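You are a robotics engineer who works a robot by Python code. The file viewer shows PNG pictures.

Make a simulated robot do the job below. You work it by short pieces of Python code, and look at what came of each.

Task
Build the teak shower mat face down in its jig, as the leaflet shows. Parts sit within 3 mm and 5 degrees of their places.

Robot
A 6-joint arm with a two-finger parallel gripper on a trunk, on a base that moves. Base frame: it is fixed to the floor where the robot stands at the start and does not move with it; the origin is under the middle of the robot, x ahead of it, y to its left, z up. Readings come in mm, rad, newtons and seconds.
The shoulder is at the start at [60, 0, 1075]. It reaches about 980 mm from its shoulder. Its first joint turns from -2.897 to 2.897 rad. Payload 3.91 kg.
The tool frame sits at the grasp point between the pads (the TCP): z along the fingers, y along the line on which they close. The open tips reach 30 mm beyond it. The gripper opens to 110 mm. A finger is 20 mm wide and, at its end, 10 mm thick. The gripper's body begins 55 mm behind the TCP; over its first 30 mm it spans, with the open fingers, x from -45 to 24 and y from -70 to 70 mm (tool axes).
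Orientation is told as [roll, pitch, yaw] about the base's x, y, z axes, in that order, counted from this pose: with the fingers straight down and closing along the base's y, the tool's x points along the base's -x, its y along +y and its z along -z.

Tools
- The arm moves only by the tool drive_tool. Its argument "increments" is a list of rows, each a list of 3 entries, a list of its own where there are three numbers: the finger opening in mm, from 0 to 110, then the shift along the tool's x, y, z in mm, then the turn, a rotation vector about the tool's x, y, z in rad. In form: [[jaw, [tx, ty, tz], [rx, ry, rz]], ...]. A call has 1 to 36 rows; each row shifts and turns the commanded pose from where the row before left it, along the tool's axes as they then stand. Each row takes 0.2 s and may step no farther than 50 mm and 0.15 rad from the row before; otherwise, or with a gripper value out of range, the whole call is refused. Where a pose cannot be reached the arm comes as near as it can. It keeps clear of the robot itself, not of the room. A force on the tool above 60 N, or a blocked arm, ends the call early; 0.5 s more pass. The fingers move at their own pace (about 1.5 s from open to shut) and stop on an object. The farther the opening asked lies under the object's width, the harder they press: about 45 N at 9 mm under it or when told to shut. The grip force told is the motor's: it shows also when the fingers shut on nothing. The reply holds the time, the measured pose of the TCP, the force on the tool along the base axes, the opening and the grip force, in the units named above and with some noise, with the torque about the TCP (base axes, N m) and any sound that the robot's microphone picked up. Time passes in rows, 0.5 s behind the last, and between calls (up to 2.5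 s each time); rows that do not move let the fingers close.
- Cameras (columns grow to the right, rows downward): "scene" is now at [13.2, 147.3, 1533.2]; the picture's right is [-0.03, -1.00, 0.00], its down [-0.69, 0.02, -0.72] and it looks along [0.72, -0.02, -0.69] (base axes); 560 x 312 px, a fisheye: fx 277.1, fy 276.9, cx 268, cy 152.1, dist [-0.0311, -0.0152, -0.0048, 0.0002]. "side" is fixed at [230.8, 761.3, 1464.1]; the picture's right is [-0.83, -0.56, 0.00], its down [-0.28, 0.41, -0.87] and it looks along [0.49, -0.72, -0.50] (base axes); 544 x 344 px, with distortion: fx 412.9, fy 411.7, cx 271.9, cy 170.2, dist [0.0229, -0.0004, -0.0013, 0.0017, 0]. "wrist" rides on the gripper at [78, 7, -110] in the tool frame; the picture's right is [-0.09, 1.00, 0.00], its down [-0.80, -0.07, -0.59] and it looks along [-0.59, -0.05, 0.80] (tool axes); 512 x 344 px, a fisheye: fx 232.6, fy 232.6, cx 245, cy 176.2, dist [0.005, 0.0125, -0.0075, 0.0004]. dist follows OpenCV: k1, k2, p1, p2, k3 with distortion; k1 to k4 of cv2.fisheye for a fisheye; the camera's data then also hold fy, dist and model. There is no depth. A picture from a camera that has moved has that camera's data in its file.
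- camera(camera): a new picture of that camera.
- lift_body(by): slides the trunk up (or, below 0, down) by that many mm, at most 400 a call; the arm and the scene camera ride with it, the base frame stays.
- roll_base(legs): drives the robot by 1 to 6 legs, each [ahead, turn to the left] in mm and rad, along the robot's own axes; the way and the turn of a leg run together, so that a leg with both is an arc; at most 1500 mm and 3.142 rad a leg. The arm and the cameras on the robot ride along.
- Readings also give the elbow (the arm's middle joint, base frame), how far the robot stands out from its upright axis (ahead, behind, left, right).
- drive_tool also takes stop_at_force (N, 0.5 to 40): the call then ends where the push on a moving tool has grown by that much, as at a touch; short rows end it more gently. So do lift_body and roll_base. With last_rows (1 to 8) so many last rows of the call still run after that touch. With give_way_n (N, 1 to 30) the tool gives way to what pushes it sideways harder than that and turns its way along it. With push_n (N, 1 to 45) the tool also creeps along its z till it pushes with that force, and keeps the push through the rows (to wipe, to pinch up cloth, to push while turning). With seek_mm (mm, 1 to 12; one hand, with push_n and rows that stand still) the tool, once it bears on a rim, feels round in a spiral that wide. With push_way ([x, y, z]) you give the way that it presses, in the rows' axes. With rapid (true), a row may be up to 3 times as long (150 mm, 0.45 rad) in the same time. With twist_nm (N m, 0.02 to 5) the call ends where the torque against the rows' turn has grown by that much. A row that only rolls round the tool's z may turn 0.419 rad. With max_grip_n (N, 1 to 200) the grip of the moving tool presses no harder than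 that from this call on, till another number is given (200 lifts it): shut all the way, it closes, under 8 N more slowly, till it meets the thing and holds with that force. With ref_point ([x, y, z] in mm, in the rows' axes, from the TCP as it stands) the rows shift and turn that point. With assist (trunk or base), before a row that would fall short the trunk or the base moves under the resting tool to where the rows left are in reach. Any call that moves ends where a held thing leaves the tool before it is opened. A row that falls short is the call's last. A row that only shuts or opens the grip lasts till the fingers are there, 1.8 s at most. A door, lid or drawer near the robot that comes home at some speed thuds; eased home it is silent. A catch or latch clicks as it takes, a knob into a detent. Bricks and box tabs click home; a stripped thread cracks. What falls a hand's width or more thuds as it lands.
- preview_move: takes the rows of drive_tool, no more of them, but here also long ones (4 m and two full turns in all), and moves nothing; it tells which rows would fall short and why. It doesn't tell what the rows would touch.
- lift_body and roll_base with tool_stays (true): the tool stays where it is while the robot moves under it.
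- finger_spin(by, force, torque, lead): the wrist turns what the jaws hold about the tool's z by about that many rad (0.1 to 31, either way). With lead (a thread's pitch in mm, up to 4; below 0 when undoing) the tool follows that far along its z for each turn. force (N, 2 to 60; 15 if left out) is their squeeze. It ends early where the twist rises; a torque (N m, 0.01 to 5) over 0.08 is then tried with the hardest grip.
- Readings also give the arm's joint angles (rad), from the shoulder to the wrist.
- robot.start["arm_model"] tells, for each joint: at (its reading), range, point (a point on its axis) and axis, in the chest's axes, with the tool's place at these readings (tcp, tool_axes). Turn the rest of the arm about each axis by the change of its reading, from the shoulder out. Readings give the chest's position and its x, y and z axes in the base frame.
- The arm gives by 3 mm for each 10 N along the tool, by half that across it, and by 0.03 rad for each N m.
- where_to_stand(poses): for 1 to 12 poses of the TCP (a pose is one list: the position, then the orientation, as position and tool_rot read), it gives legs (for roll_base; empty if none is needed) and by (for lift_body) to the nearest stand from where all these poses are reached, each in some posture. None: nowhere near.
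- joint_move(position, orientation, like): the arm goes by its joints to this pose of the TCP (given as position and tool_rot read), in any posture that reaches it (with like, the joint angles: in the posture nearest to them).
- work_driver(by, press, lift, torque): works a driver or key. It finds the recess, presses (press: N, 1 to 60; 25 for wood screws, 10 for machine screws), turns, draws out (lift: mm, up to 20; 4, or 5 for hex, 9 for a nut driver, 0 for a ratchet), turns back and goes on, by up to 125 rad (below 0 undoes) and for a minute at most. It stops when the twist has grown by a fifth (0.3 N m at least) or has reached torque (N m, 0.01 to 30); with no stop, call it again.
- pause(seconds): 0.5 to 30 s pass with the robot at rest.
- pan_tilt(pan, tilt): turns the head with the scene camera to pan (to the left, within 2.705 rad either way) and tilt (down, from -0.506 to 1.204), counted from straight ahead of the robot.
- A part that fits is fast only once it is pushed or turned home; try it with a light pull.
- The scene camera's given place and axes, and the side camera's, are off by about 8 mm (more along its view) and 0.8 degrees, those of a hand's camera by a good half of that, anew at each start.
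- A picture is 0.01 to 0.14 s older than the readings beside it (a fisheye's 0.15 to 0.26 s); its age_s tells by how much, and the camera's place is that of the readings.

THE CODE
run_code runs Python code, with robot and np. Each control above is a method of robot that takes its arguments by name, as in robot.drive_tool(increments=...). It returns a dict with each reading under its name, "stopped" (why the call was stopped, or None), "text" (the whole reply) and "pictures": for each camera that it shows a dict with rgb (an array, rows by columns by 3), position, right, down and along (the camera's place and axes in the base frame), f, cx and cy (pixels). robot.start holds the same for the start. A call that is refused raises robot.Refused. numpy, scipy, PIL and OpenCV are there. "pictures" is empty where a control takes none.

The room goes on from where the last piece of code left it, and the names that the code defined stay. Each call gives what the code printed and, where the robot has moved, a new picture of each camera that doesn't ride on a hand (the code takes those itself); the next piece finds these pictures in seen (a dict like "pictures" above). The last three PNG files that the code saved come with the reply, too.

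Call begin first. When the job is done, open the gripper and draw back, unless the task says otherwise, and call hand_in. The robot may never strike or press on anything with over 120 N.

Request:
begin()

```text
The code runs in /workdir/runs/start0.
t: 0.0
position: [356.5, -238.9, 1103.2]
tool_rot: [0.0, 0.0, 0.0]
ft_force: [-0.5, -0.2, 0.0]
wrist_torque: [0.01, -0.01, 0.02]
width: 110.1
grip_force: 0.1
joint angles: [0.682, 0.026, 0.0, 2.11, 0.0, 1.005, -0.682]
elbow: [97.9, -30.3, 1473.4]
trunk travel left (down, up): [-500.0, 110.0]
robot x, y, heading: [-1.2, 0.4, 0.0]
stands out: [414.0, 260.0, 263.0, 310.0]
chest position: [1.1, 0.5, 1075.8]
chest axes: [[1.0, 0.0001, 0.0], [-0.0001, 1.0, 0.0], [0.0, 0.0, 1.0]]
head pan, tilt: [-0.03, 0.766]
at 0 s; pictures: scene, side
```

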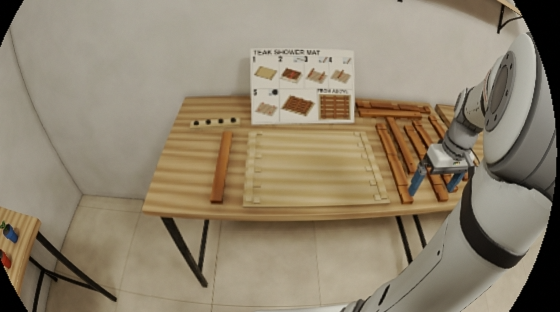

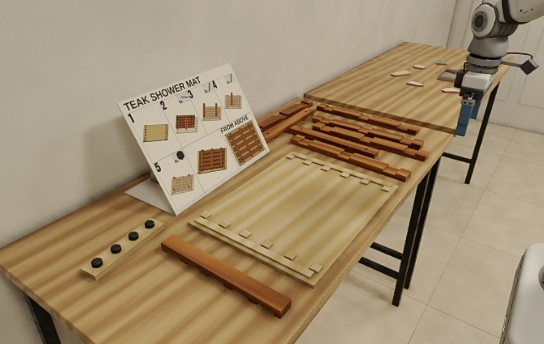

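```python
import cv2, time
from PIL import Image
print(robot.start.keys())
for k,v in robot.start.items():
    if k not in('pictures','text'): print(k,v)
for c,p in robot.start['pictures'].items():
    print(c,{k:v for k,v in p.items() if k!='rgb'})
def save(img,name,s=2,crop=None):
    if crop is not None:
        x0,y0,x1,y1=crop; img=img[y0:y1,x0:x1]
    Image.fromarray(cv2.resize(np.ascontiguousarray(img),None,fx=s,fy=s,interpolation=cv2.INTER_CUBIC)).save(name)
save(robot.start['pictures']['scene']['rgb'],'a.png',4,(140,30,500,230))
save(robot.start['pictures']['side']['rgb'],'b.png',3)
r=robot.camera(camera='wrist'); print(r['text']); print({k:v for k,v in r['pictures']['wrist'].items() if k!='rgb'})
save(r['pictures']['wrist']['rgb'],'c.png',2)
```

```text
dict_keys(['stopped', 'text', 't', 'position', 'tool_rot', 'ft_force', 'wrist_torque', 'width', 'grip_force', 'joint angles', 'elbow', 'trunk travel left (down, up)', 'robot x, y, heading', 'stands out', 'chest position', 'chest axes', 'head pan, tilt', 'pictures', 'arm_model'])
stopped None
t 0.0
position [356.5, -238.9, 1103.2]
tool_rot [0.0, 0.0, 0.0]
ft_force [-0.5, -0.2, 0.0]
wrist_torque [0.01, -0.01, 0.02]
width 110.1
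grip_force 0.1
joint angles [0.682, 0.026, 0.0, 2.11, 0.0, 1.005, -0.682]
elbow [97.9, -30.3, 1473.4]
trunk travel left (down, up) [-500.0, 110.0]
robot x, y, heading [-1.2, 0.4, 0.0]
stands out [414.0, 260.0, 263.0, 310.0]
chest position [1.1, 0.5, 1075.8]
chest axes [[1.0, 0.0001, 0.0], [-0.0001, 1.0, 0.0], [0.0, 0.0, 1.0]]
head pan, tilt [-0.03, 0.766]
arm_model {'at': [0.68173, 0.0267, 0.0, 2.1094, 0.0, 1.00548, -0.68155], 'range': [[-2.86234, 2.86234], [-1.46608, 2.05949], [0.0, 0.0], [0.03491, 2.56563], [-2.86234, 2.86234], [-2.00713, 2.00713], [-3.00197, 3.00197]], 'point': [[60.0, 0.0, -159.8], [60.0, 0.0, 0.2], [62.4, -2.0, 120.1], [97.6, -30.5, 399.0], [190.9, -106.3, 367.5], [355.9, -240.1, 232.7], [355.9, -240.2, 162.7]], 'axis': [[0.0, 0.0, -1.0], [0.6301, 0.7765, 0.0], [0.0, 0.0, 0.0], [0.6301, 0.7765, 0.0], [0.6557, -0.532, -0.5357], [0.63, 0.7766, 0.0], [0.0, -0.0001, -1.0]], 'slides': [False, False, False, False, False, False, False], 'tcp': [355.9, -240.2, 27.7], 'tool_axes': [[-1.0, 0.0, 0.0], [0.0, 1.0, -0.0001], [0.0, -0.0001, -1.0]]}
scene {'position': array([  13.2,  147.3, 1533.2]), 'right': array([-0.0304, -0.9995,  0.    ]), 'down': array([-0.6934,  0.0211, -0.7203]), 'along': array([ 0.7199, -0.0219, -0.6937]), 'f': 277.1, 'cx': 268.0, 'cy': 152.1, 'fy': 276.9, 'dist': array([-0.0311, -0.0152, -0.0048,  0.0002]), 'model': 'fisheye', 'age_s': 0.239}
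wrist {'position': array([ 280.7, -233.6, 1212. ]), 'right': array([ 8.650e-02,  9.962e-01, -2.000e-04]), 'down': array([ 0.8011, -0.0696,  0.5945]), 'along': array([ 0.5923, -0.0515, -0.8041]), 'f': 232.6, 'cx': 245.0, 'cy': 176.2, 'fy': 232.6, 'dist': array([ 0.005 ,  0.0125, -0.0075,  0.0004]), 'model': 'fisheye', 'age_s': 0.211}
side {'position': array([ 230.8,  761.3, 1464.1]), 'right': array([-0.8274, -0.5617,  0.    ]), 'down': array([-0.2786,  0.4104, -0.8683]), 'along': array([ 0.4877, -0.7184, -0.496 ]), 'f': 412.9, 'cx': 271.9, 'cy': 170.2, 'fy': 411.7, 'dist': array([ 0.0229, -0.0004, -0.0013,  0.0017,  0.    ]), 'model': 'radial', 'age_s': 0.109}
taken
{'position': array([ 280.7, -233.6, 1212. ]), 'right': array([ 8.650e-02,  9.962e-01, -2.000e-04]), 'down': array([ 0.8011, -0.0696,  0.5945]), 'along': array([ 0.5923, -0.0515, -0.8041]), 'f': 232.6, 'cx': 245.0, 'cy': 176.2, 'fy': 232.6, 'dist': array([ 0.005 ,  0.0125, -0.0075,  0.0004]), 'model': 'fisheye', 'age_s': 0.211}
at 0 s; pictures: a.png, b.png, c.png
```

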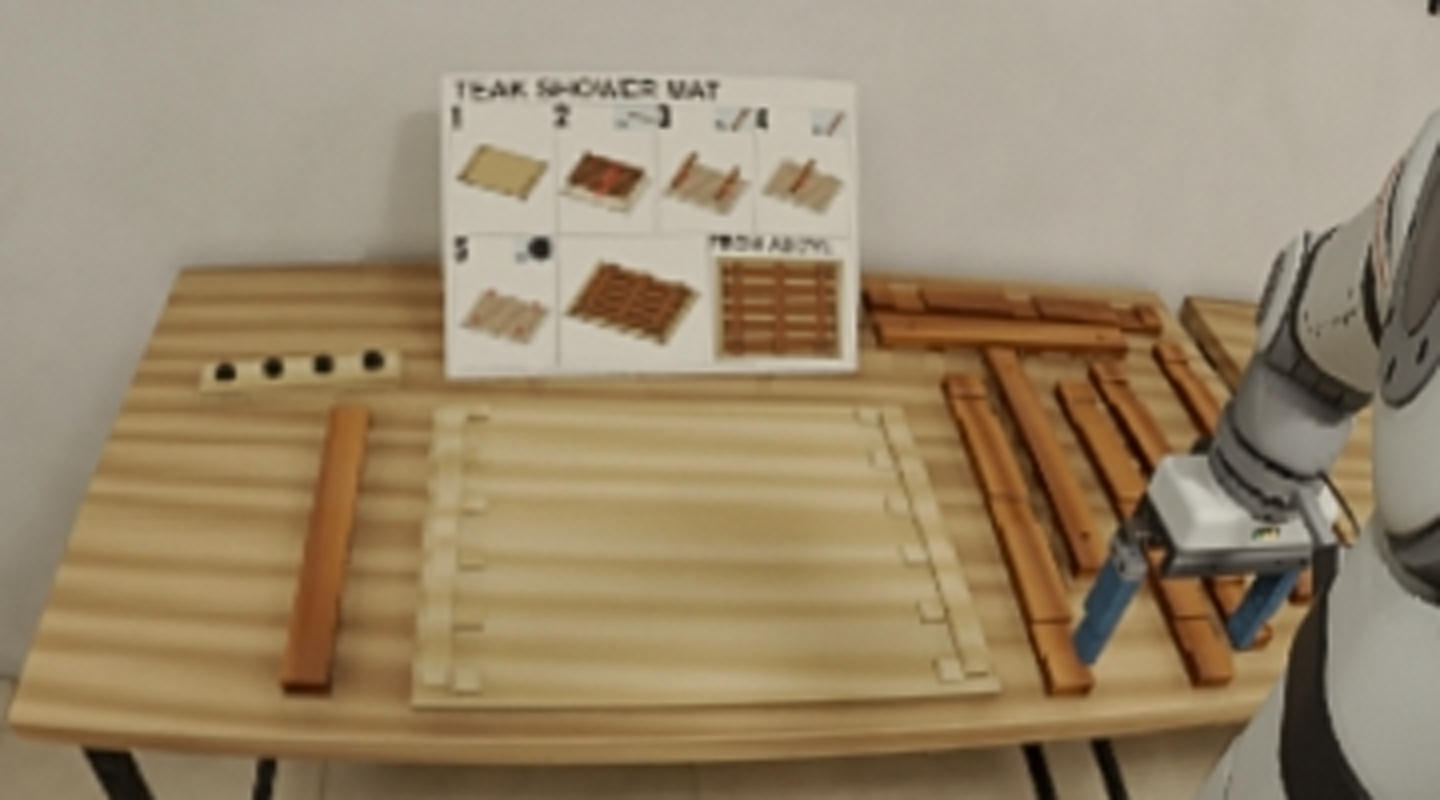

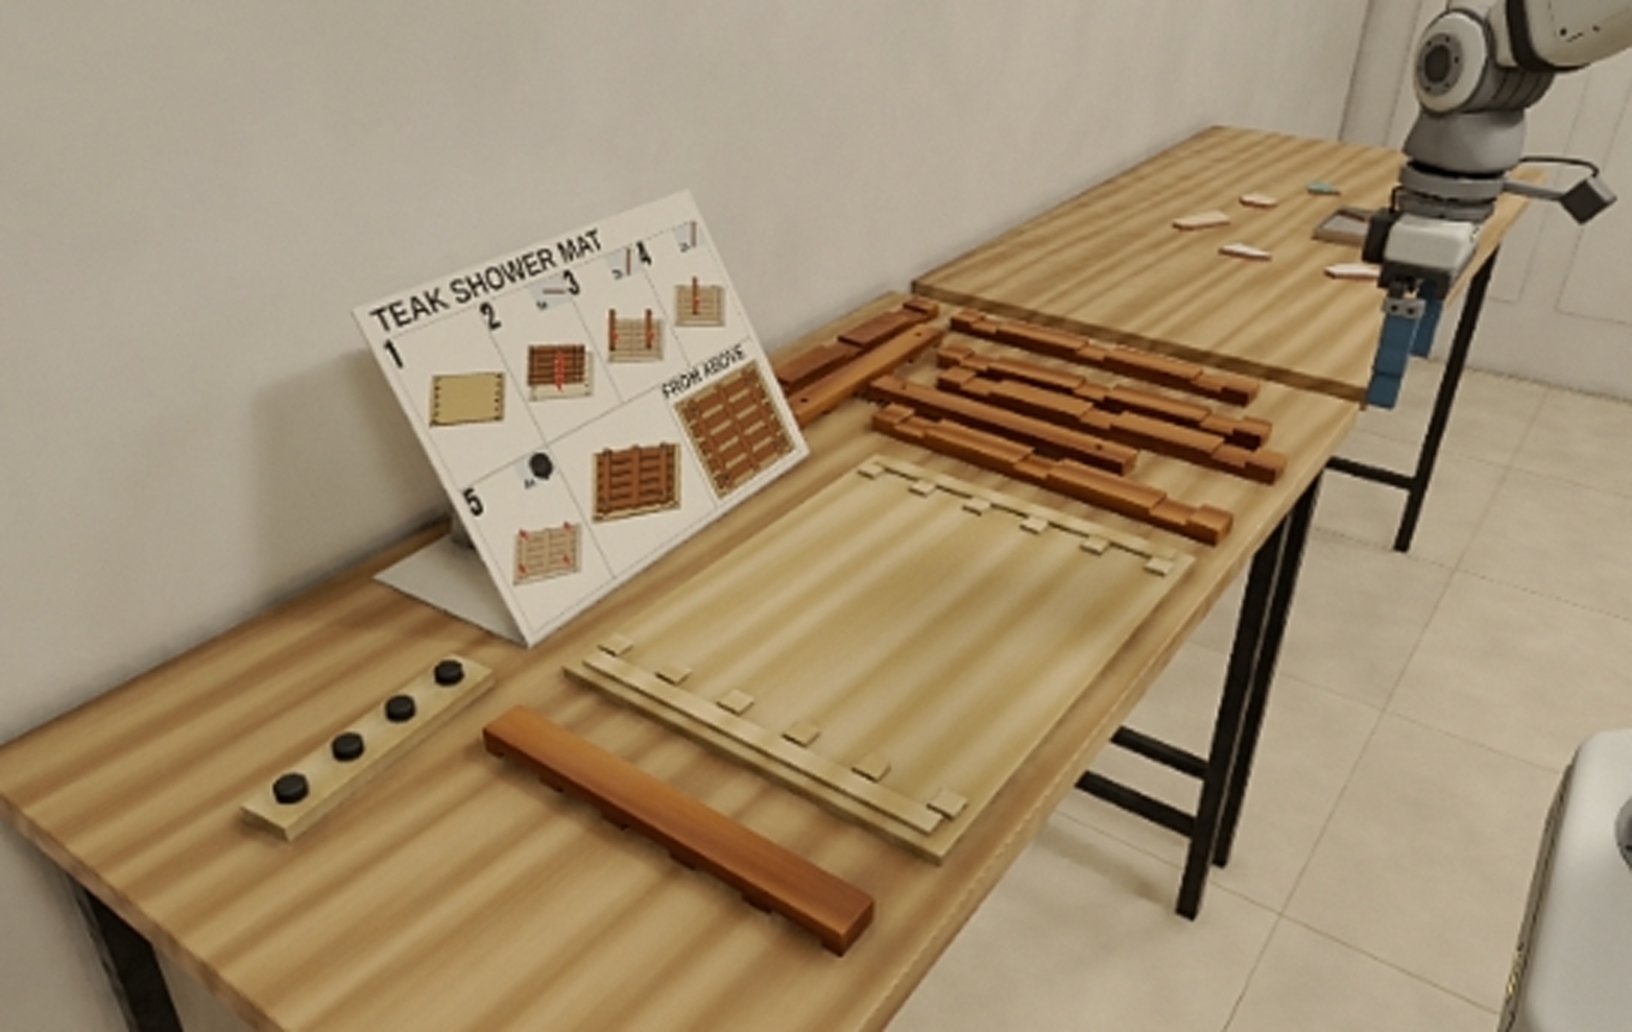

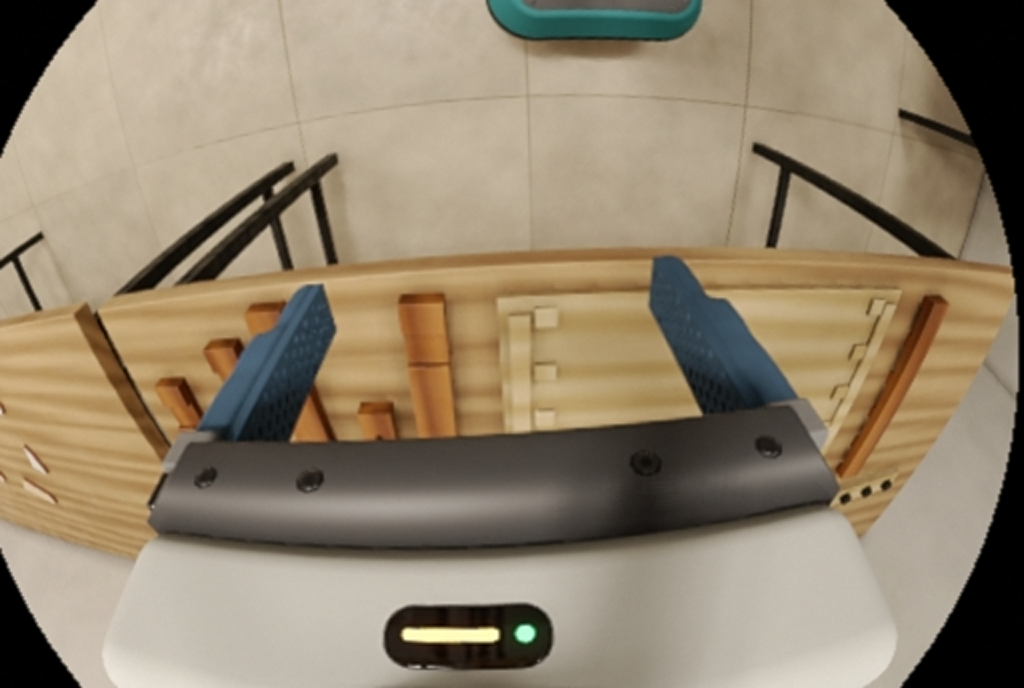

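```python
from scipy.spatial.transform import Rotation as Rot
from scipy.optimize import least_squares
R0=np.diag([-1.,1,-1])
def rpy2R(rpy): return Rot.from_euler('xyz',rpy).as_matrix()@R0
def R2rpy(R): return Rot.from_matrix(R@R0.T).as_euler('xyz')
def camR(p):
    M=np.array([p['right'],p['down'],p['along']]).T
    u,s,vt=np.linalg.svd(M); return u@vt
def proj(p,X):
    X=np.atleast_2d(np.array(X,float)); c=(X-p['position'])@camR(p)
    d=p['dist']
    if p['model']=='fisheye':
        r=np.hypot(c[:,0],c[:,1])+1e-12; th=np.arctan2(r,c[:,2])
        td=th*(1+d[0]*th**2+d[1]*th**4+d[2]*th**6+d[3]*th**8)
        x=c[:,0]/r*td; y=c[:,1]/r*td
    else:
        a=c[:,0]/c[:,2]; b=c[:,1]/c[:,2]; r2=a*a+b*b
        k=1+d[0]*r2+d[1]*r2**2+d[4]*r2**3
        x=a*k+2*d[2]*a*b+d[3]*(r2+2*a*a); y=b*k+d[2]*(r2+2*b*b)+2*d[3]*a*b
    return np.c_[p['f']*x+p['cx'],p['fy']*y+p['cy']]
def ray(p,uv):
    uv=np.atleast_2d(np.array(uv,float)); x=(uv[:,0]-p['cx'])/p['f']; y=(uv[:,1]-p['cy'])/p['fy']; d=p['dist']
    if p['model']=='fisheye':
        td=np.hypot(x,y)+1e-12; th=td.copy()
        for i in range(20):
            th=td/(1+d[0]*th**2+d[1]*th**4+d[2]*th**6+d[3]*th**8)
        c=np.c_[x/td*np.sin(th),y/td*np.sin(th),np.cos(th)]
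    else:
        a=x.copy();b=y.copy()
        for i in range(20):
            r2=a*a+b*b;k=1+d[0]*r2+d[1]*r2**2+d[4]*r2**3
            a=(x-2*d[2]*a*b-d[3]*(r2+2*a*a))/k; b=(y-d[2]*(r2+2*b*b)-2*d[3]*a*b)/k
        c=np.c_[a,b,np.ones_like(a)]; c/=np.linalg.norm(c,axis=1)[:,None]
    return c@camR(p).T
def onz(p,uv,z):
    d=ray(p,uv); t=(z-p['position'][2])/d[:,2]; return p['position']+d*t[:,None]
def tri(obs):
    A=np.zeros((3,3));b=np.zeros(3)
    for p,uv in obs:
        d=ray(p,uv)[0];M=np.eye(3)-np.outer(d,d);A+=M;b+=M@p['position']
    X=np.linalg.solve(A,b)
    return X,[np.round(proj(p,X)[0]-uv,1) for p,uv in obs]
np.set_printoptions(precision=2,suppress=True,linewidth=160)
S=robot.start['pictures']['scene'];D=robot.start['pictures']['side']
def sa(x,y): return np.array([140+(x+.5)/4-.5,30+(y+.5)/4-.5])
def sb(x,y): return np.array([(x+.5)/3-.5,(y+.5)/3-.5])
for n,a,b in [('jig NL',(412,703),(940,857)),('jig NR',(1000,688),(1195,557)),('jig FL',(435,407),(563,670)),('foot1',(225,371),(290,785)),('foot4',(373,358),(448,669)),('leaf BL',(447,379),(529,645)),('leaf BR',(857,371),(809,453)),('leafTL',(441,74),(352,309)),('leafTR',(856,82),(690,190)),('table FL',(183,268),(-30,770))]:
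    print(n,tri([(S,sa(*a)),(D,sb(*b))]))
```

```text
jig NL (array([502.87, 209.02, 842.92]), [array([ 0.2, -1.1]), array([1. , 1.5])])
jig NR (array([ 493.49, -269.33,  838.2 ]), [array([ 0.2, -1.4]), array([1. , 1.4])])
jig FL (array([862.95, 198.62, 838.44]), [array([ 0.1, -1.4]), array([1., 2.])])
foot1 (array([913.2 , 418.29, 853.07]), [array([ 0.1, -1.3]), array([1.1, 2.2])])
foot4 (array([925.19, 263.45, 854.02]), [array([ 0.1, -1.3]), array([1. , 1.9])])
leaf BL (array([913.24, 187.58, 835.45]), [array([ 0.1, -1.7]), array([1.2, 2.4])])
leaf BR (array([ 927.28, -254.21,  829.63]), [array([ 0.1, -1.5]), array([0.8, 1.7])])
leafTL (array([1068.82,  188.27, 1106.74]), [array([-0. , -1.2]), array([0.8, 1.9])])
leafTR (array([1077.59, -248.88, 1104.13]), [array([ 0., -1.]), array([0.4, 1.3])])
table FL (array([1164.93,  523.78,  823.06]), [array([ 0. , -0.5]), array([0.6, 1.1])])
at 0 s; pictures: none, as the robot has not moved
```

```python
LOG=[]
st={'r':robot.start,'jaw':110}
def upd(r):
    st['r']=r; LOG.append(r); return r
def pose(r=None):
    r=r or st['r']; return np.array(r['position'],float),rpy2R(r['tool_rot'])
def brief(r=None):
    r=r or st['r']
    print('t',r['t'],'pos',r['position'],'rot',r['tool_rot'],'F',r['ft_force'],'T',r['wrist_torque'],'w',r['width'],'g',r['grip_force'],'stop',r['stopped'])
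    ex=[l for l in r['text'].split('\n') if not any(l.startswith(k) for k in ['t:','position','tool_rot','ft_force','wrist_torque','width','grip_force','joint angles','elbow','trunk travel','robot x','stands out','chest','head pan'])]
    if ex: print('   ',ex)
def rows_to(P0,Ra,P1,Rb,jaw,step=40,rstep=0.12,n=None):
    rv=Rot.from_matrix(Ra.T@Rb).as_rotvec()
    n=n or max(1,int(np.ceil(np.linalg.norm(P1-P0)/step)),int(np.ceil(np.linalg.norm(rv)/rstep)))
    rows=[];R=Ra.copy();d=(P1-P0)/n
    for i in range(n):
        rows.append([float(jaw),[float(v) for v in R.T@d],[float(v) for v in rv/n]]); R=R@Rot.from_rotvec(rv/n).as_matrix()
    return rows
def goto(P,rpy=None,jaw=None,step=40,rstep=0.12,show=True,preview=False,**kw):
    P0,Ra=pose(); Rb=Ra if rpy is None else (rpy2R(rpy) if np.ndim(rpy)==1 else rpy)
    if jaw is not None and not preview: st['jaw']=jaw
    rows=rows_to(P0,Ra,np.array(P,float),Rb,st['jaw'],step,rstep)
    if preview:
        r=robot.preview_move(increments=rows[:36]); print(r['text']); return r
    while rows:
        r=upd(robot.drive_tool(increments=rows[:36],**kw)); rows=rows[36:]
        if r['stopped']: break
    if show: brief(r)
    return r
PICS=[]
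def wpic(name=None,s=2,wait=0):
    if wait: upd(robot.pause(seconds=wait))
    p=robot.camera(camera='wrist')['pictures']['wrist']; p['tcp']=pose(); PICS.append(p)
    if name: save(p['rgb'],name,s)
    return p
r=upd(robot.roll_base(legs=[[140,0]])); print(r['text'])
goto([899,-37,1070],[0,-0.7,0],preview=True)
```

```text
t: 1.7
position: [496.3, -239.8, 1102.3]
tool_rot: [0.0, 0.0, 0.0]
ft_force: [0.2, -0.2, -0.1]
wrist_torque: [0.04, -0.02, -0.01]
width: 110.1
grip_force: 0.1
joint angles: [0.682, 0.026, 0.0, 2.11, 0.0, 1.005, -0.681]
elbow: [236.8, -31.6, 1473.3]
trunk travel left (down, up): [-500.0, 110.0]
robot x, y, heading: [141.1, 0.9, -0.002]
stands out: [414.0, 260.0, 263.0, 310.0]
chest position: [141.1, 0.5, 1075.4]
chest axes: [[1.0, 0.0001, -0.0005], [-0.0001, 1.0, 0.0], [0.0005, 0.0, 1.0]]
head pan, tilt: [-0.03, 0.766]
every row is in reach
at 2 s; pictures: scene, side
```

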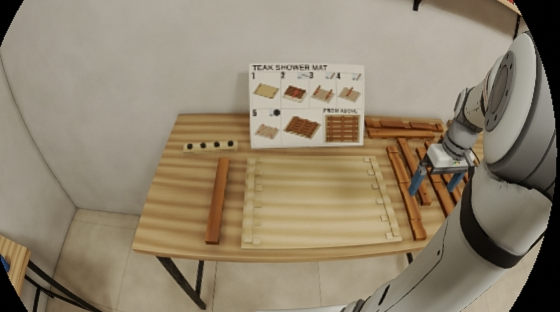

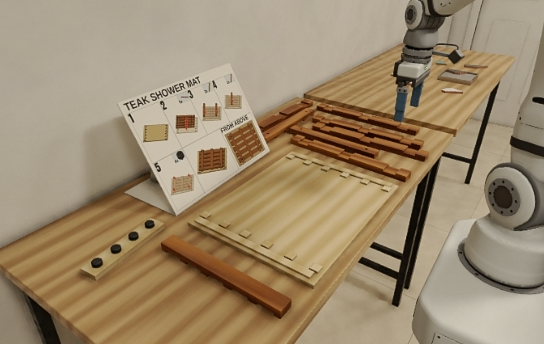

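```python
goto([899,-37,1090],[0,-0.7,0])
p=wpic('a.png',3)
```

```text
t 4.6 pos [899.4, -36.1, 1089.6] rot [0.0, -0.701, -0.003] F [0.9, 0.9, -0.6] T [-0.04, -0.02, 0.02] w 110.1 g 0.0 stop None
    ["joints allow a turn about the tool's z of: [3.142, -2.793]"]
at 5 s; pictures: scene, side, a.png
```

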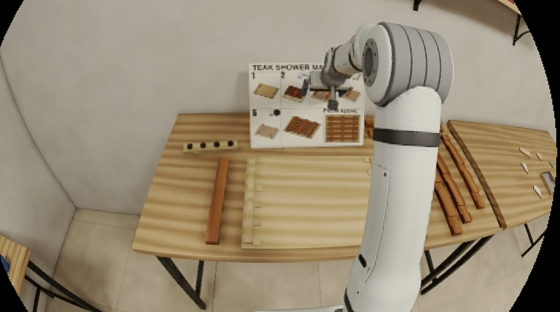

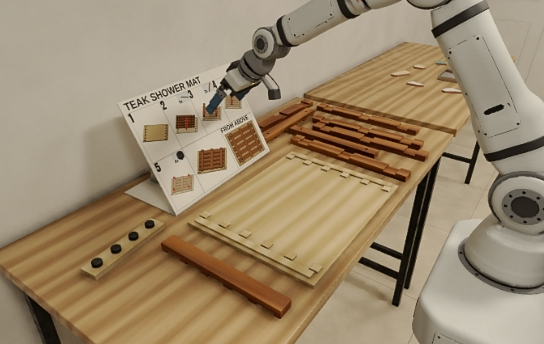

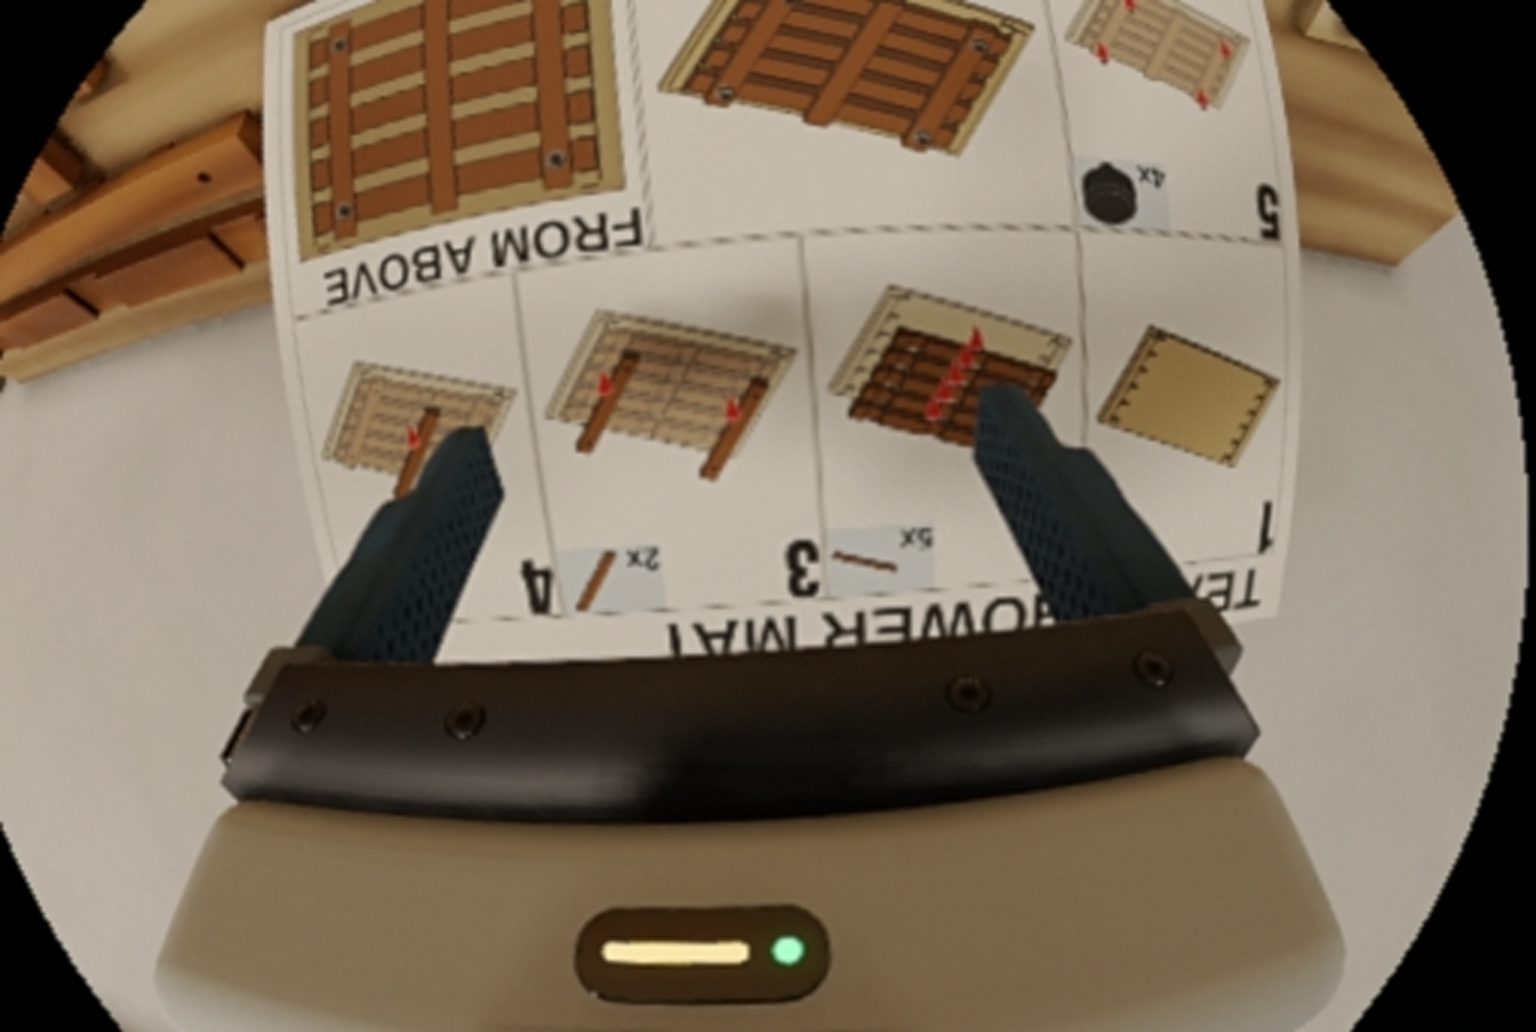

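```python
def rect(p,O,U,V,w,h,s=2):
    xs,ys=np.meshgrid(np.arange(int(w*s))/s,np.arange(int(h*s))/s)
    X=np.array(O,float)+xs.reshape(-1,1)*np.array(U,float)+ys.reshape(-1,1)*np.array(V,float)
    uv=proj(p,X).astype(np.float32).reshape(xs.shape+(2,))
    return cv2.remap(p['rgb'],uv[...,0],uv[...,1],cv2.INTER_CUBIC)
LO=np.array([1068.8,188.3,1106.7]);LU=np.array([11.,-440,-3]);LU/=np.linalg.norm(LU);LV=np.array([-153.,0,-273]);LV/=np.linalg.norm(LV)
Ln=np.cross(LV,LU); print(Ln)
Rv=rpy2R([0,-0.7,0])
def leafview(u,v,gap=55):
    # put TCP so that the ray 18deg from tool z hits (u,v)
    T=LO+LU*u+LV*v
    d=Rv@np.array([-0.37,0,0.93])
    n=Ln if Ln[0]<0 else -Ln
    off=Rv@np.array([-78,-7,140.])
    dist=(gap-off@n)/(-d@n)
    cam=T-d*dist
    return cam-Rv@np.array([78,7,-110.])
LP=[]
for i,(u,v) in enumerate([(165,100),(275,100),(375,100)]):
    P=leafview(u,v,45); print(P)
    goto(P,[0,-0.7,0]); p=wpic(wait=0.5); LP.append(p)
    Image.fromarray(rect(p,LO+LU*(u-90)+LV*(v-85),LU,LV,180,160,6)).save('abc'[i]+'.png')
```

```text
[-0.87 -0.03  0.49]
[ 975.32   16.36 1080.56]
t 5.6 pos [971.4, 13.7, 1081.3] rot [-0.002, -0.696, 0.008] F [0.0, 0.1, -0.4] T [-0.01, -0.02, 0.01] w 110.1 g 0.1 stop None
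    ["joints allow a turn about the tool's z of: [2.967, -2.967]"]
[ 978.06  -93.61 1079.81]
t 7.1 pos [979.4, -95.0, 1078.5] rot [-0.002, -0.699, 0.0] F [1.1, 1.1, 0.2] T [0.02, -0.01, -0.07] w 110.1 g 0.0 stop None
    ["joints allow a turn about the tool's z of: [3.316, -2.618]"]
[ 980.56 -193.57 1079.13]
t 8.6 pos [980.5, -194.1, 1080.0] rot [0.007, -0.698, -0.004] F [-0.1, -0.1, 0.5] T [0.01, 0.02, -0.04] w 110.1 g 0.0 stop None
    ["joints allow a turn about the tool's z of: [3.491, -2.443]"]
at 9 s; pictures: scene, side, a.png, b.png, c.png
```

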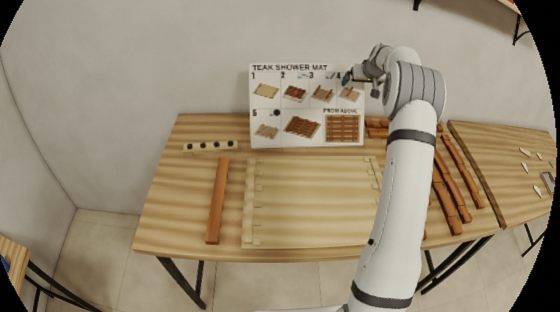

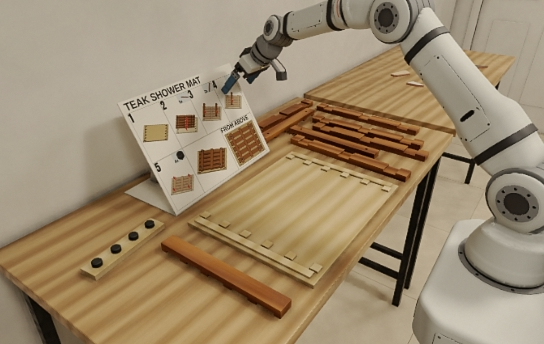

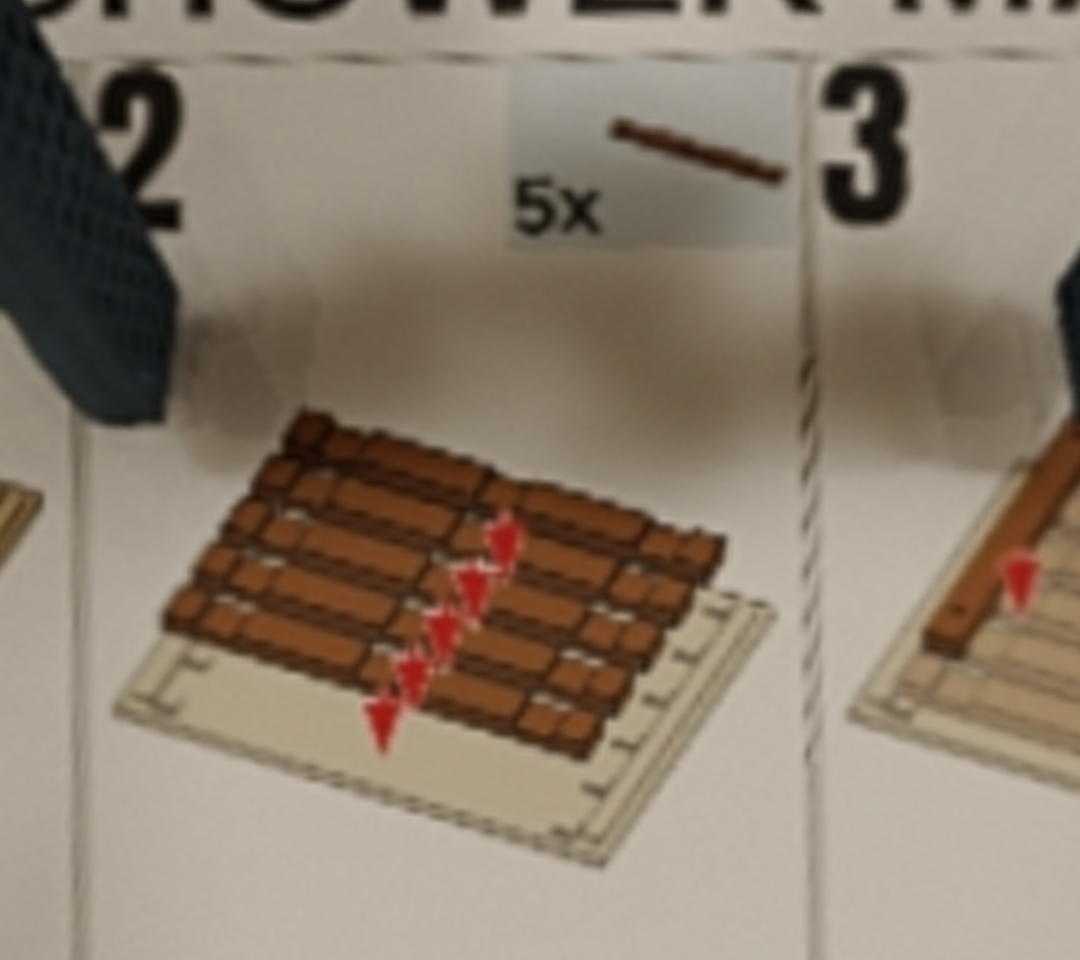

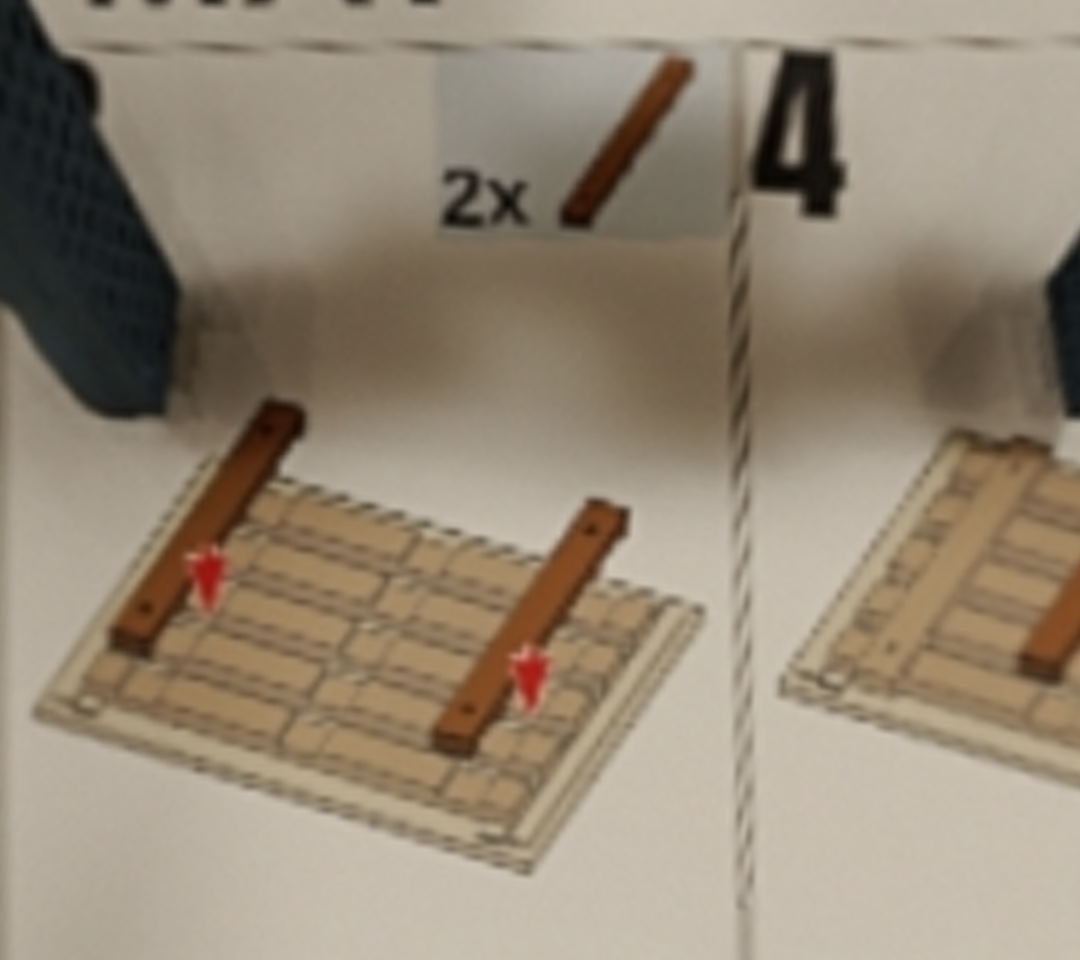

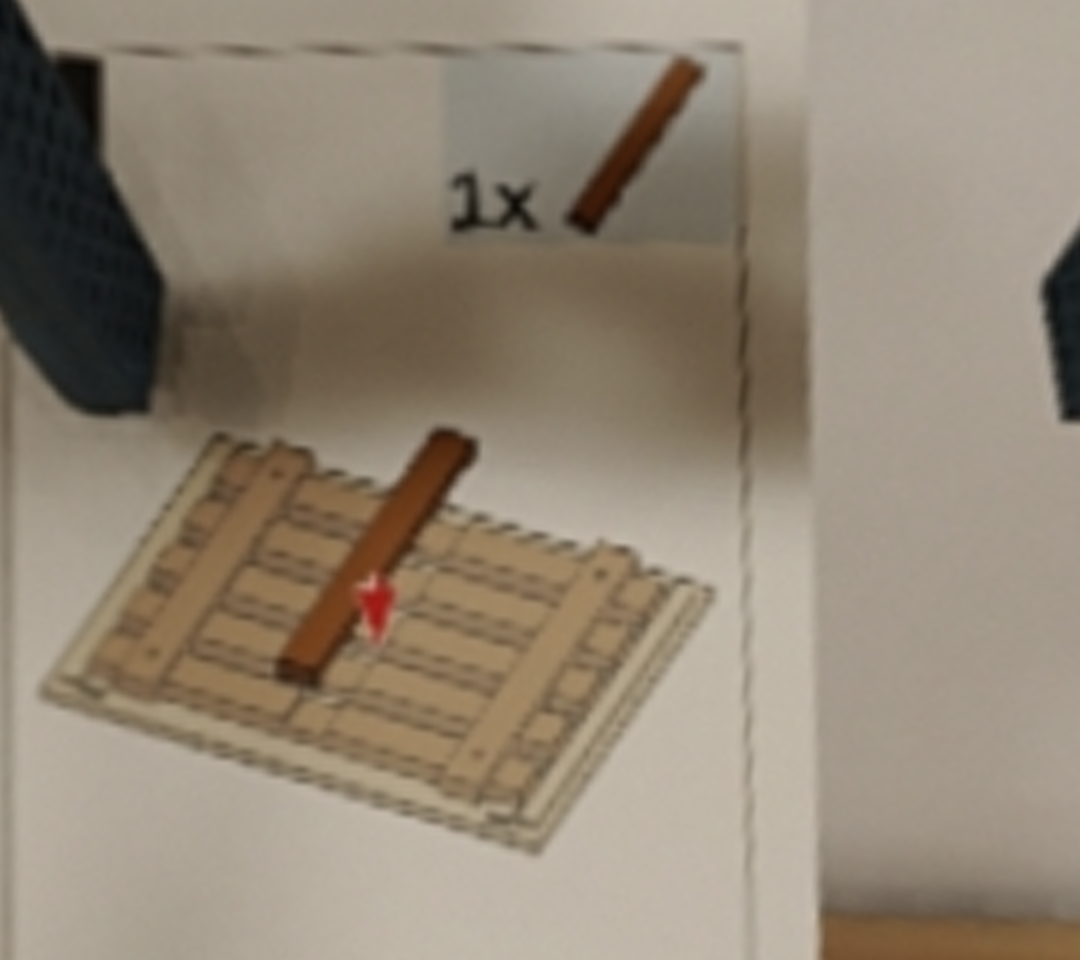

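```python
for i,(u,v) in enumerate([(360,225),(200,225),(65,225)]):
    P=leafview(u,v,45); print(P)
    goto(P,[0,-0.7,0]); p=wpic(wait=0.5); LP.append(p)
    Image.fromarray(rect(p,LO+LU*(u-100)+LV*(v-75),LU,LV,200,170,6)).save('abc'[i]+'.png')
```

```text
[ 919.08 -178.58  970.18]
t 10.3 pos [918.0, -178.1, 970.5] rot [-0.008, -0.702, 0.002] F [0.1, 0.2, -0.2] T [0.03, 0.01, 0.02] w 110.1 g 0.0 stop None
    ["joints allow a turn about the tool's z of: [4.014, -1.92]"]
[915.08 -18.63 971.28]
t 12.0 pos [916.0, -20.1, 971.1] rot [0.002, -0.701, -0.003] F [0.1, -0.3, -0.3] T [0.01, 0.02, 0.02] w 110.1 g 0.1 stop None
    ["joints allow a turn about the tool's z of: [3.316, -2.793]"]
[911.7  116.32 972.2 ]
t 13.7 pos [909.5, 115.4, 971.4] rot [0.002, -0.701, -0.003] F [0.5, 0.0, 0.2] T [0.02, 0.02, 0.0] w 110.1 g 0.1 stop None
    ["joints allow a turn about the tool's z of: [2.094, -3.84]"]
at 14 s; pictures: scene, side, a.png, b.png, c.png
```

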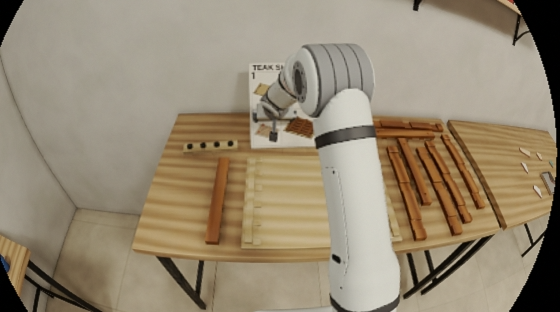

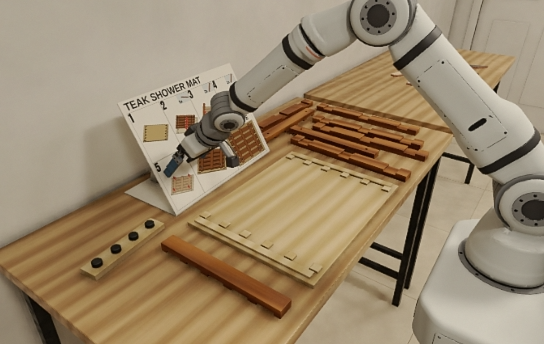

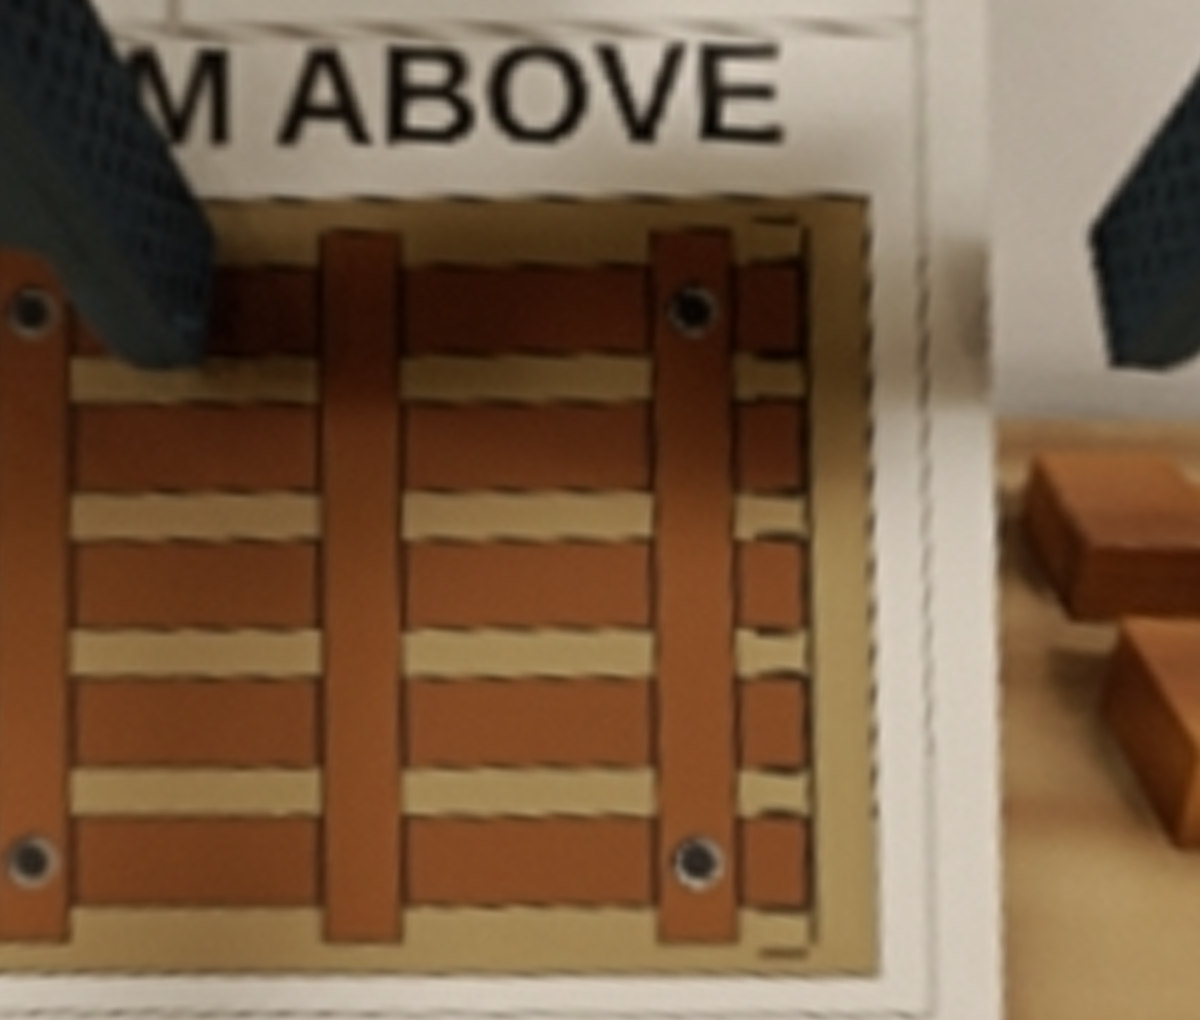

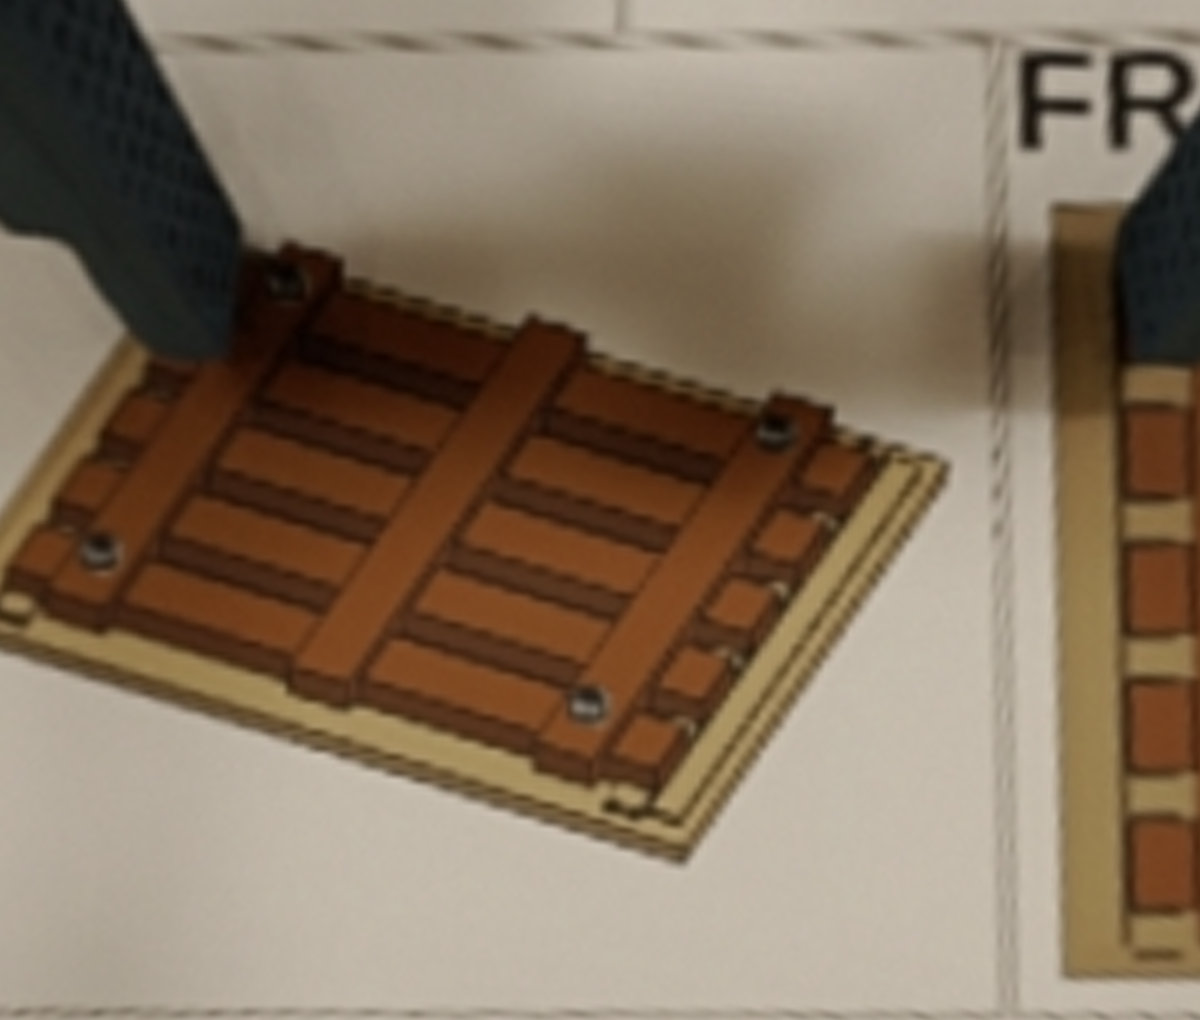

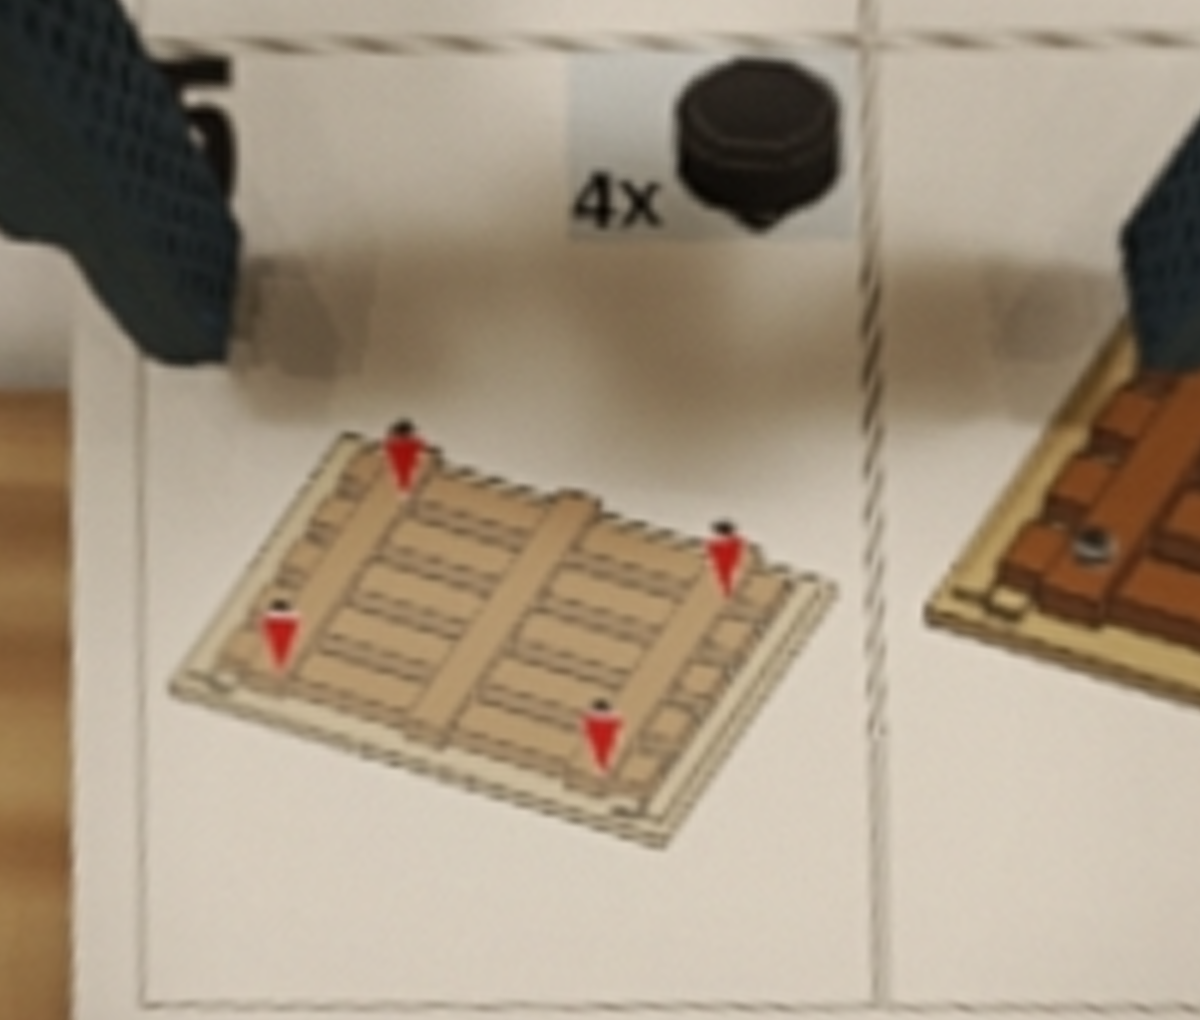

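```python
print(st['r']['joint angles'])
goto([820,60,1080],[0,-0.7,0]); print(st['r']['joint angles'])
goto([700,-30,1050],[0,0,0]); print(st['r']['joint angles'])
for i in range(6):
    r=upd(robot.pause(seconds=0.5)); p=robot.camera(camera='wrist')['pictures']['wrist']; print(r['position'],r['tool_rot'],r['ft_force'],r['joint angles'],r['chest position'],p['position'],p['along']*1000)
p=wpic('a.png',3)
```

```text
[-0.195, 0.717, 0.0, 1.597, -0.749, 0.183, 0.894]
t 15.5 pos [818.9, 60.6, 1080.4] rot [-0.007, -0.696, 0.006] F [0.2, 0.0, -1.1] T [-0.01, -0.02, 0.01] w 110.1 g 0.0 stop None
    ["joints allow a turn about the tool's z of: [2.618, -3.491]"]
[-0.126, 0.363, 0.0, 1.868, -0.374, 0.234, 0.456]
t 17.3 pos [701.7, -29.6, 1050.0] rot [0.009, -0.002, 0.002] F [0.6, -0.8, 0.4] T [0.0, 0.01, 0.01] w 110.1 g 0.1 stop None
    ["joints allow a turn about the tool's z of: [2.967, -2.967]"]
[0.063, 0.363, 0.0, 1.815, 0.009, 0.962, -0.07]
[701.9, -29.6, 1050.0] [0.009, -0.002, 0.002] [-0.1, 1.0, -0.3] [0.061, 0.363, 0.0, 1.815, 0.007, 0.962, -0.068] [139.0, 0.4, 1073.3] [ 625.   -23.8 1159.9] [ 593.3  -47.2 -803.6]
[702.0, -29.6, 1050.0] [0.009, -0.002, 0.002] [0.4, 0.6, 0.1] [0.061, 0.363, 0.0, 1.815, 0.007, 0.962, -0.068] [139.0, 0.4, 1073.3] [ 625.   -23.8 1159.9] [ 593.5  -47.3 -803.5]
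[702.0, -29.6, 1050.0] [0.009, -0.002, 0.002] [-0.6, 0.3, -0.1] [0.061, 0.363, 0.0, 1.815, 0.007, 0.962, -0.068] [139.0, 0.4, 1073.3] [ 625.   -23.8 1159.9] [ 593.5  -47.3 -803.5]
[702.0, -29.6, 1050.0] [0.009, -0.002, 0.002] [-1.0, 0.4, -0.3] [0.061, 0.363, 0.0, 1.815, 0.007, 0.962, -0.068] [139.0, 0.4, 1073.3] [ 625.   -23.8 1159.9] [ 593.5  -47.3 -803.4]
[702.0, -29.6, 1050.0] [0.009, -0.002, 0.002] [-0.8, -0.8, -0.1] [0.061, 0.363, 0.0, 1.815, 0.007, 0.962, -0.068] [139.0, 0.4, 1073.3] [ 625.   -23.8 1159.9] [ 593.5  -47.3 -803.4]
[702.0, -29.6, 1050.0] [0.009, -0.002, 0.002] [-0.3, 0.3, -0.1] [0.061, 0.363, 0.0, 1.815, 0.007, 0.962, -0.068] [139.0, 0.4, 1073.3] [ 625.   -23.8 1159.9] [ 593.5  -47.3 -803.4]
at 20 s; pictures: scene, side, a.png
```

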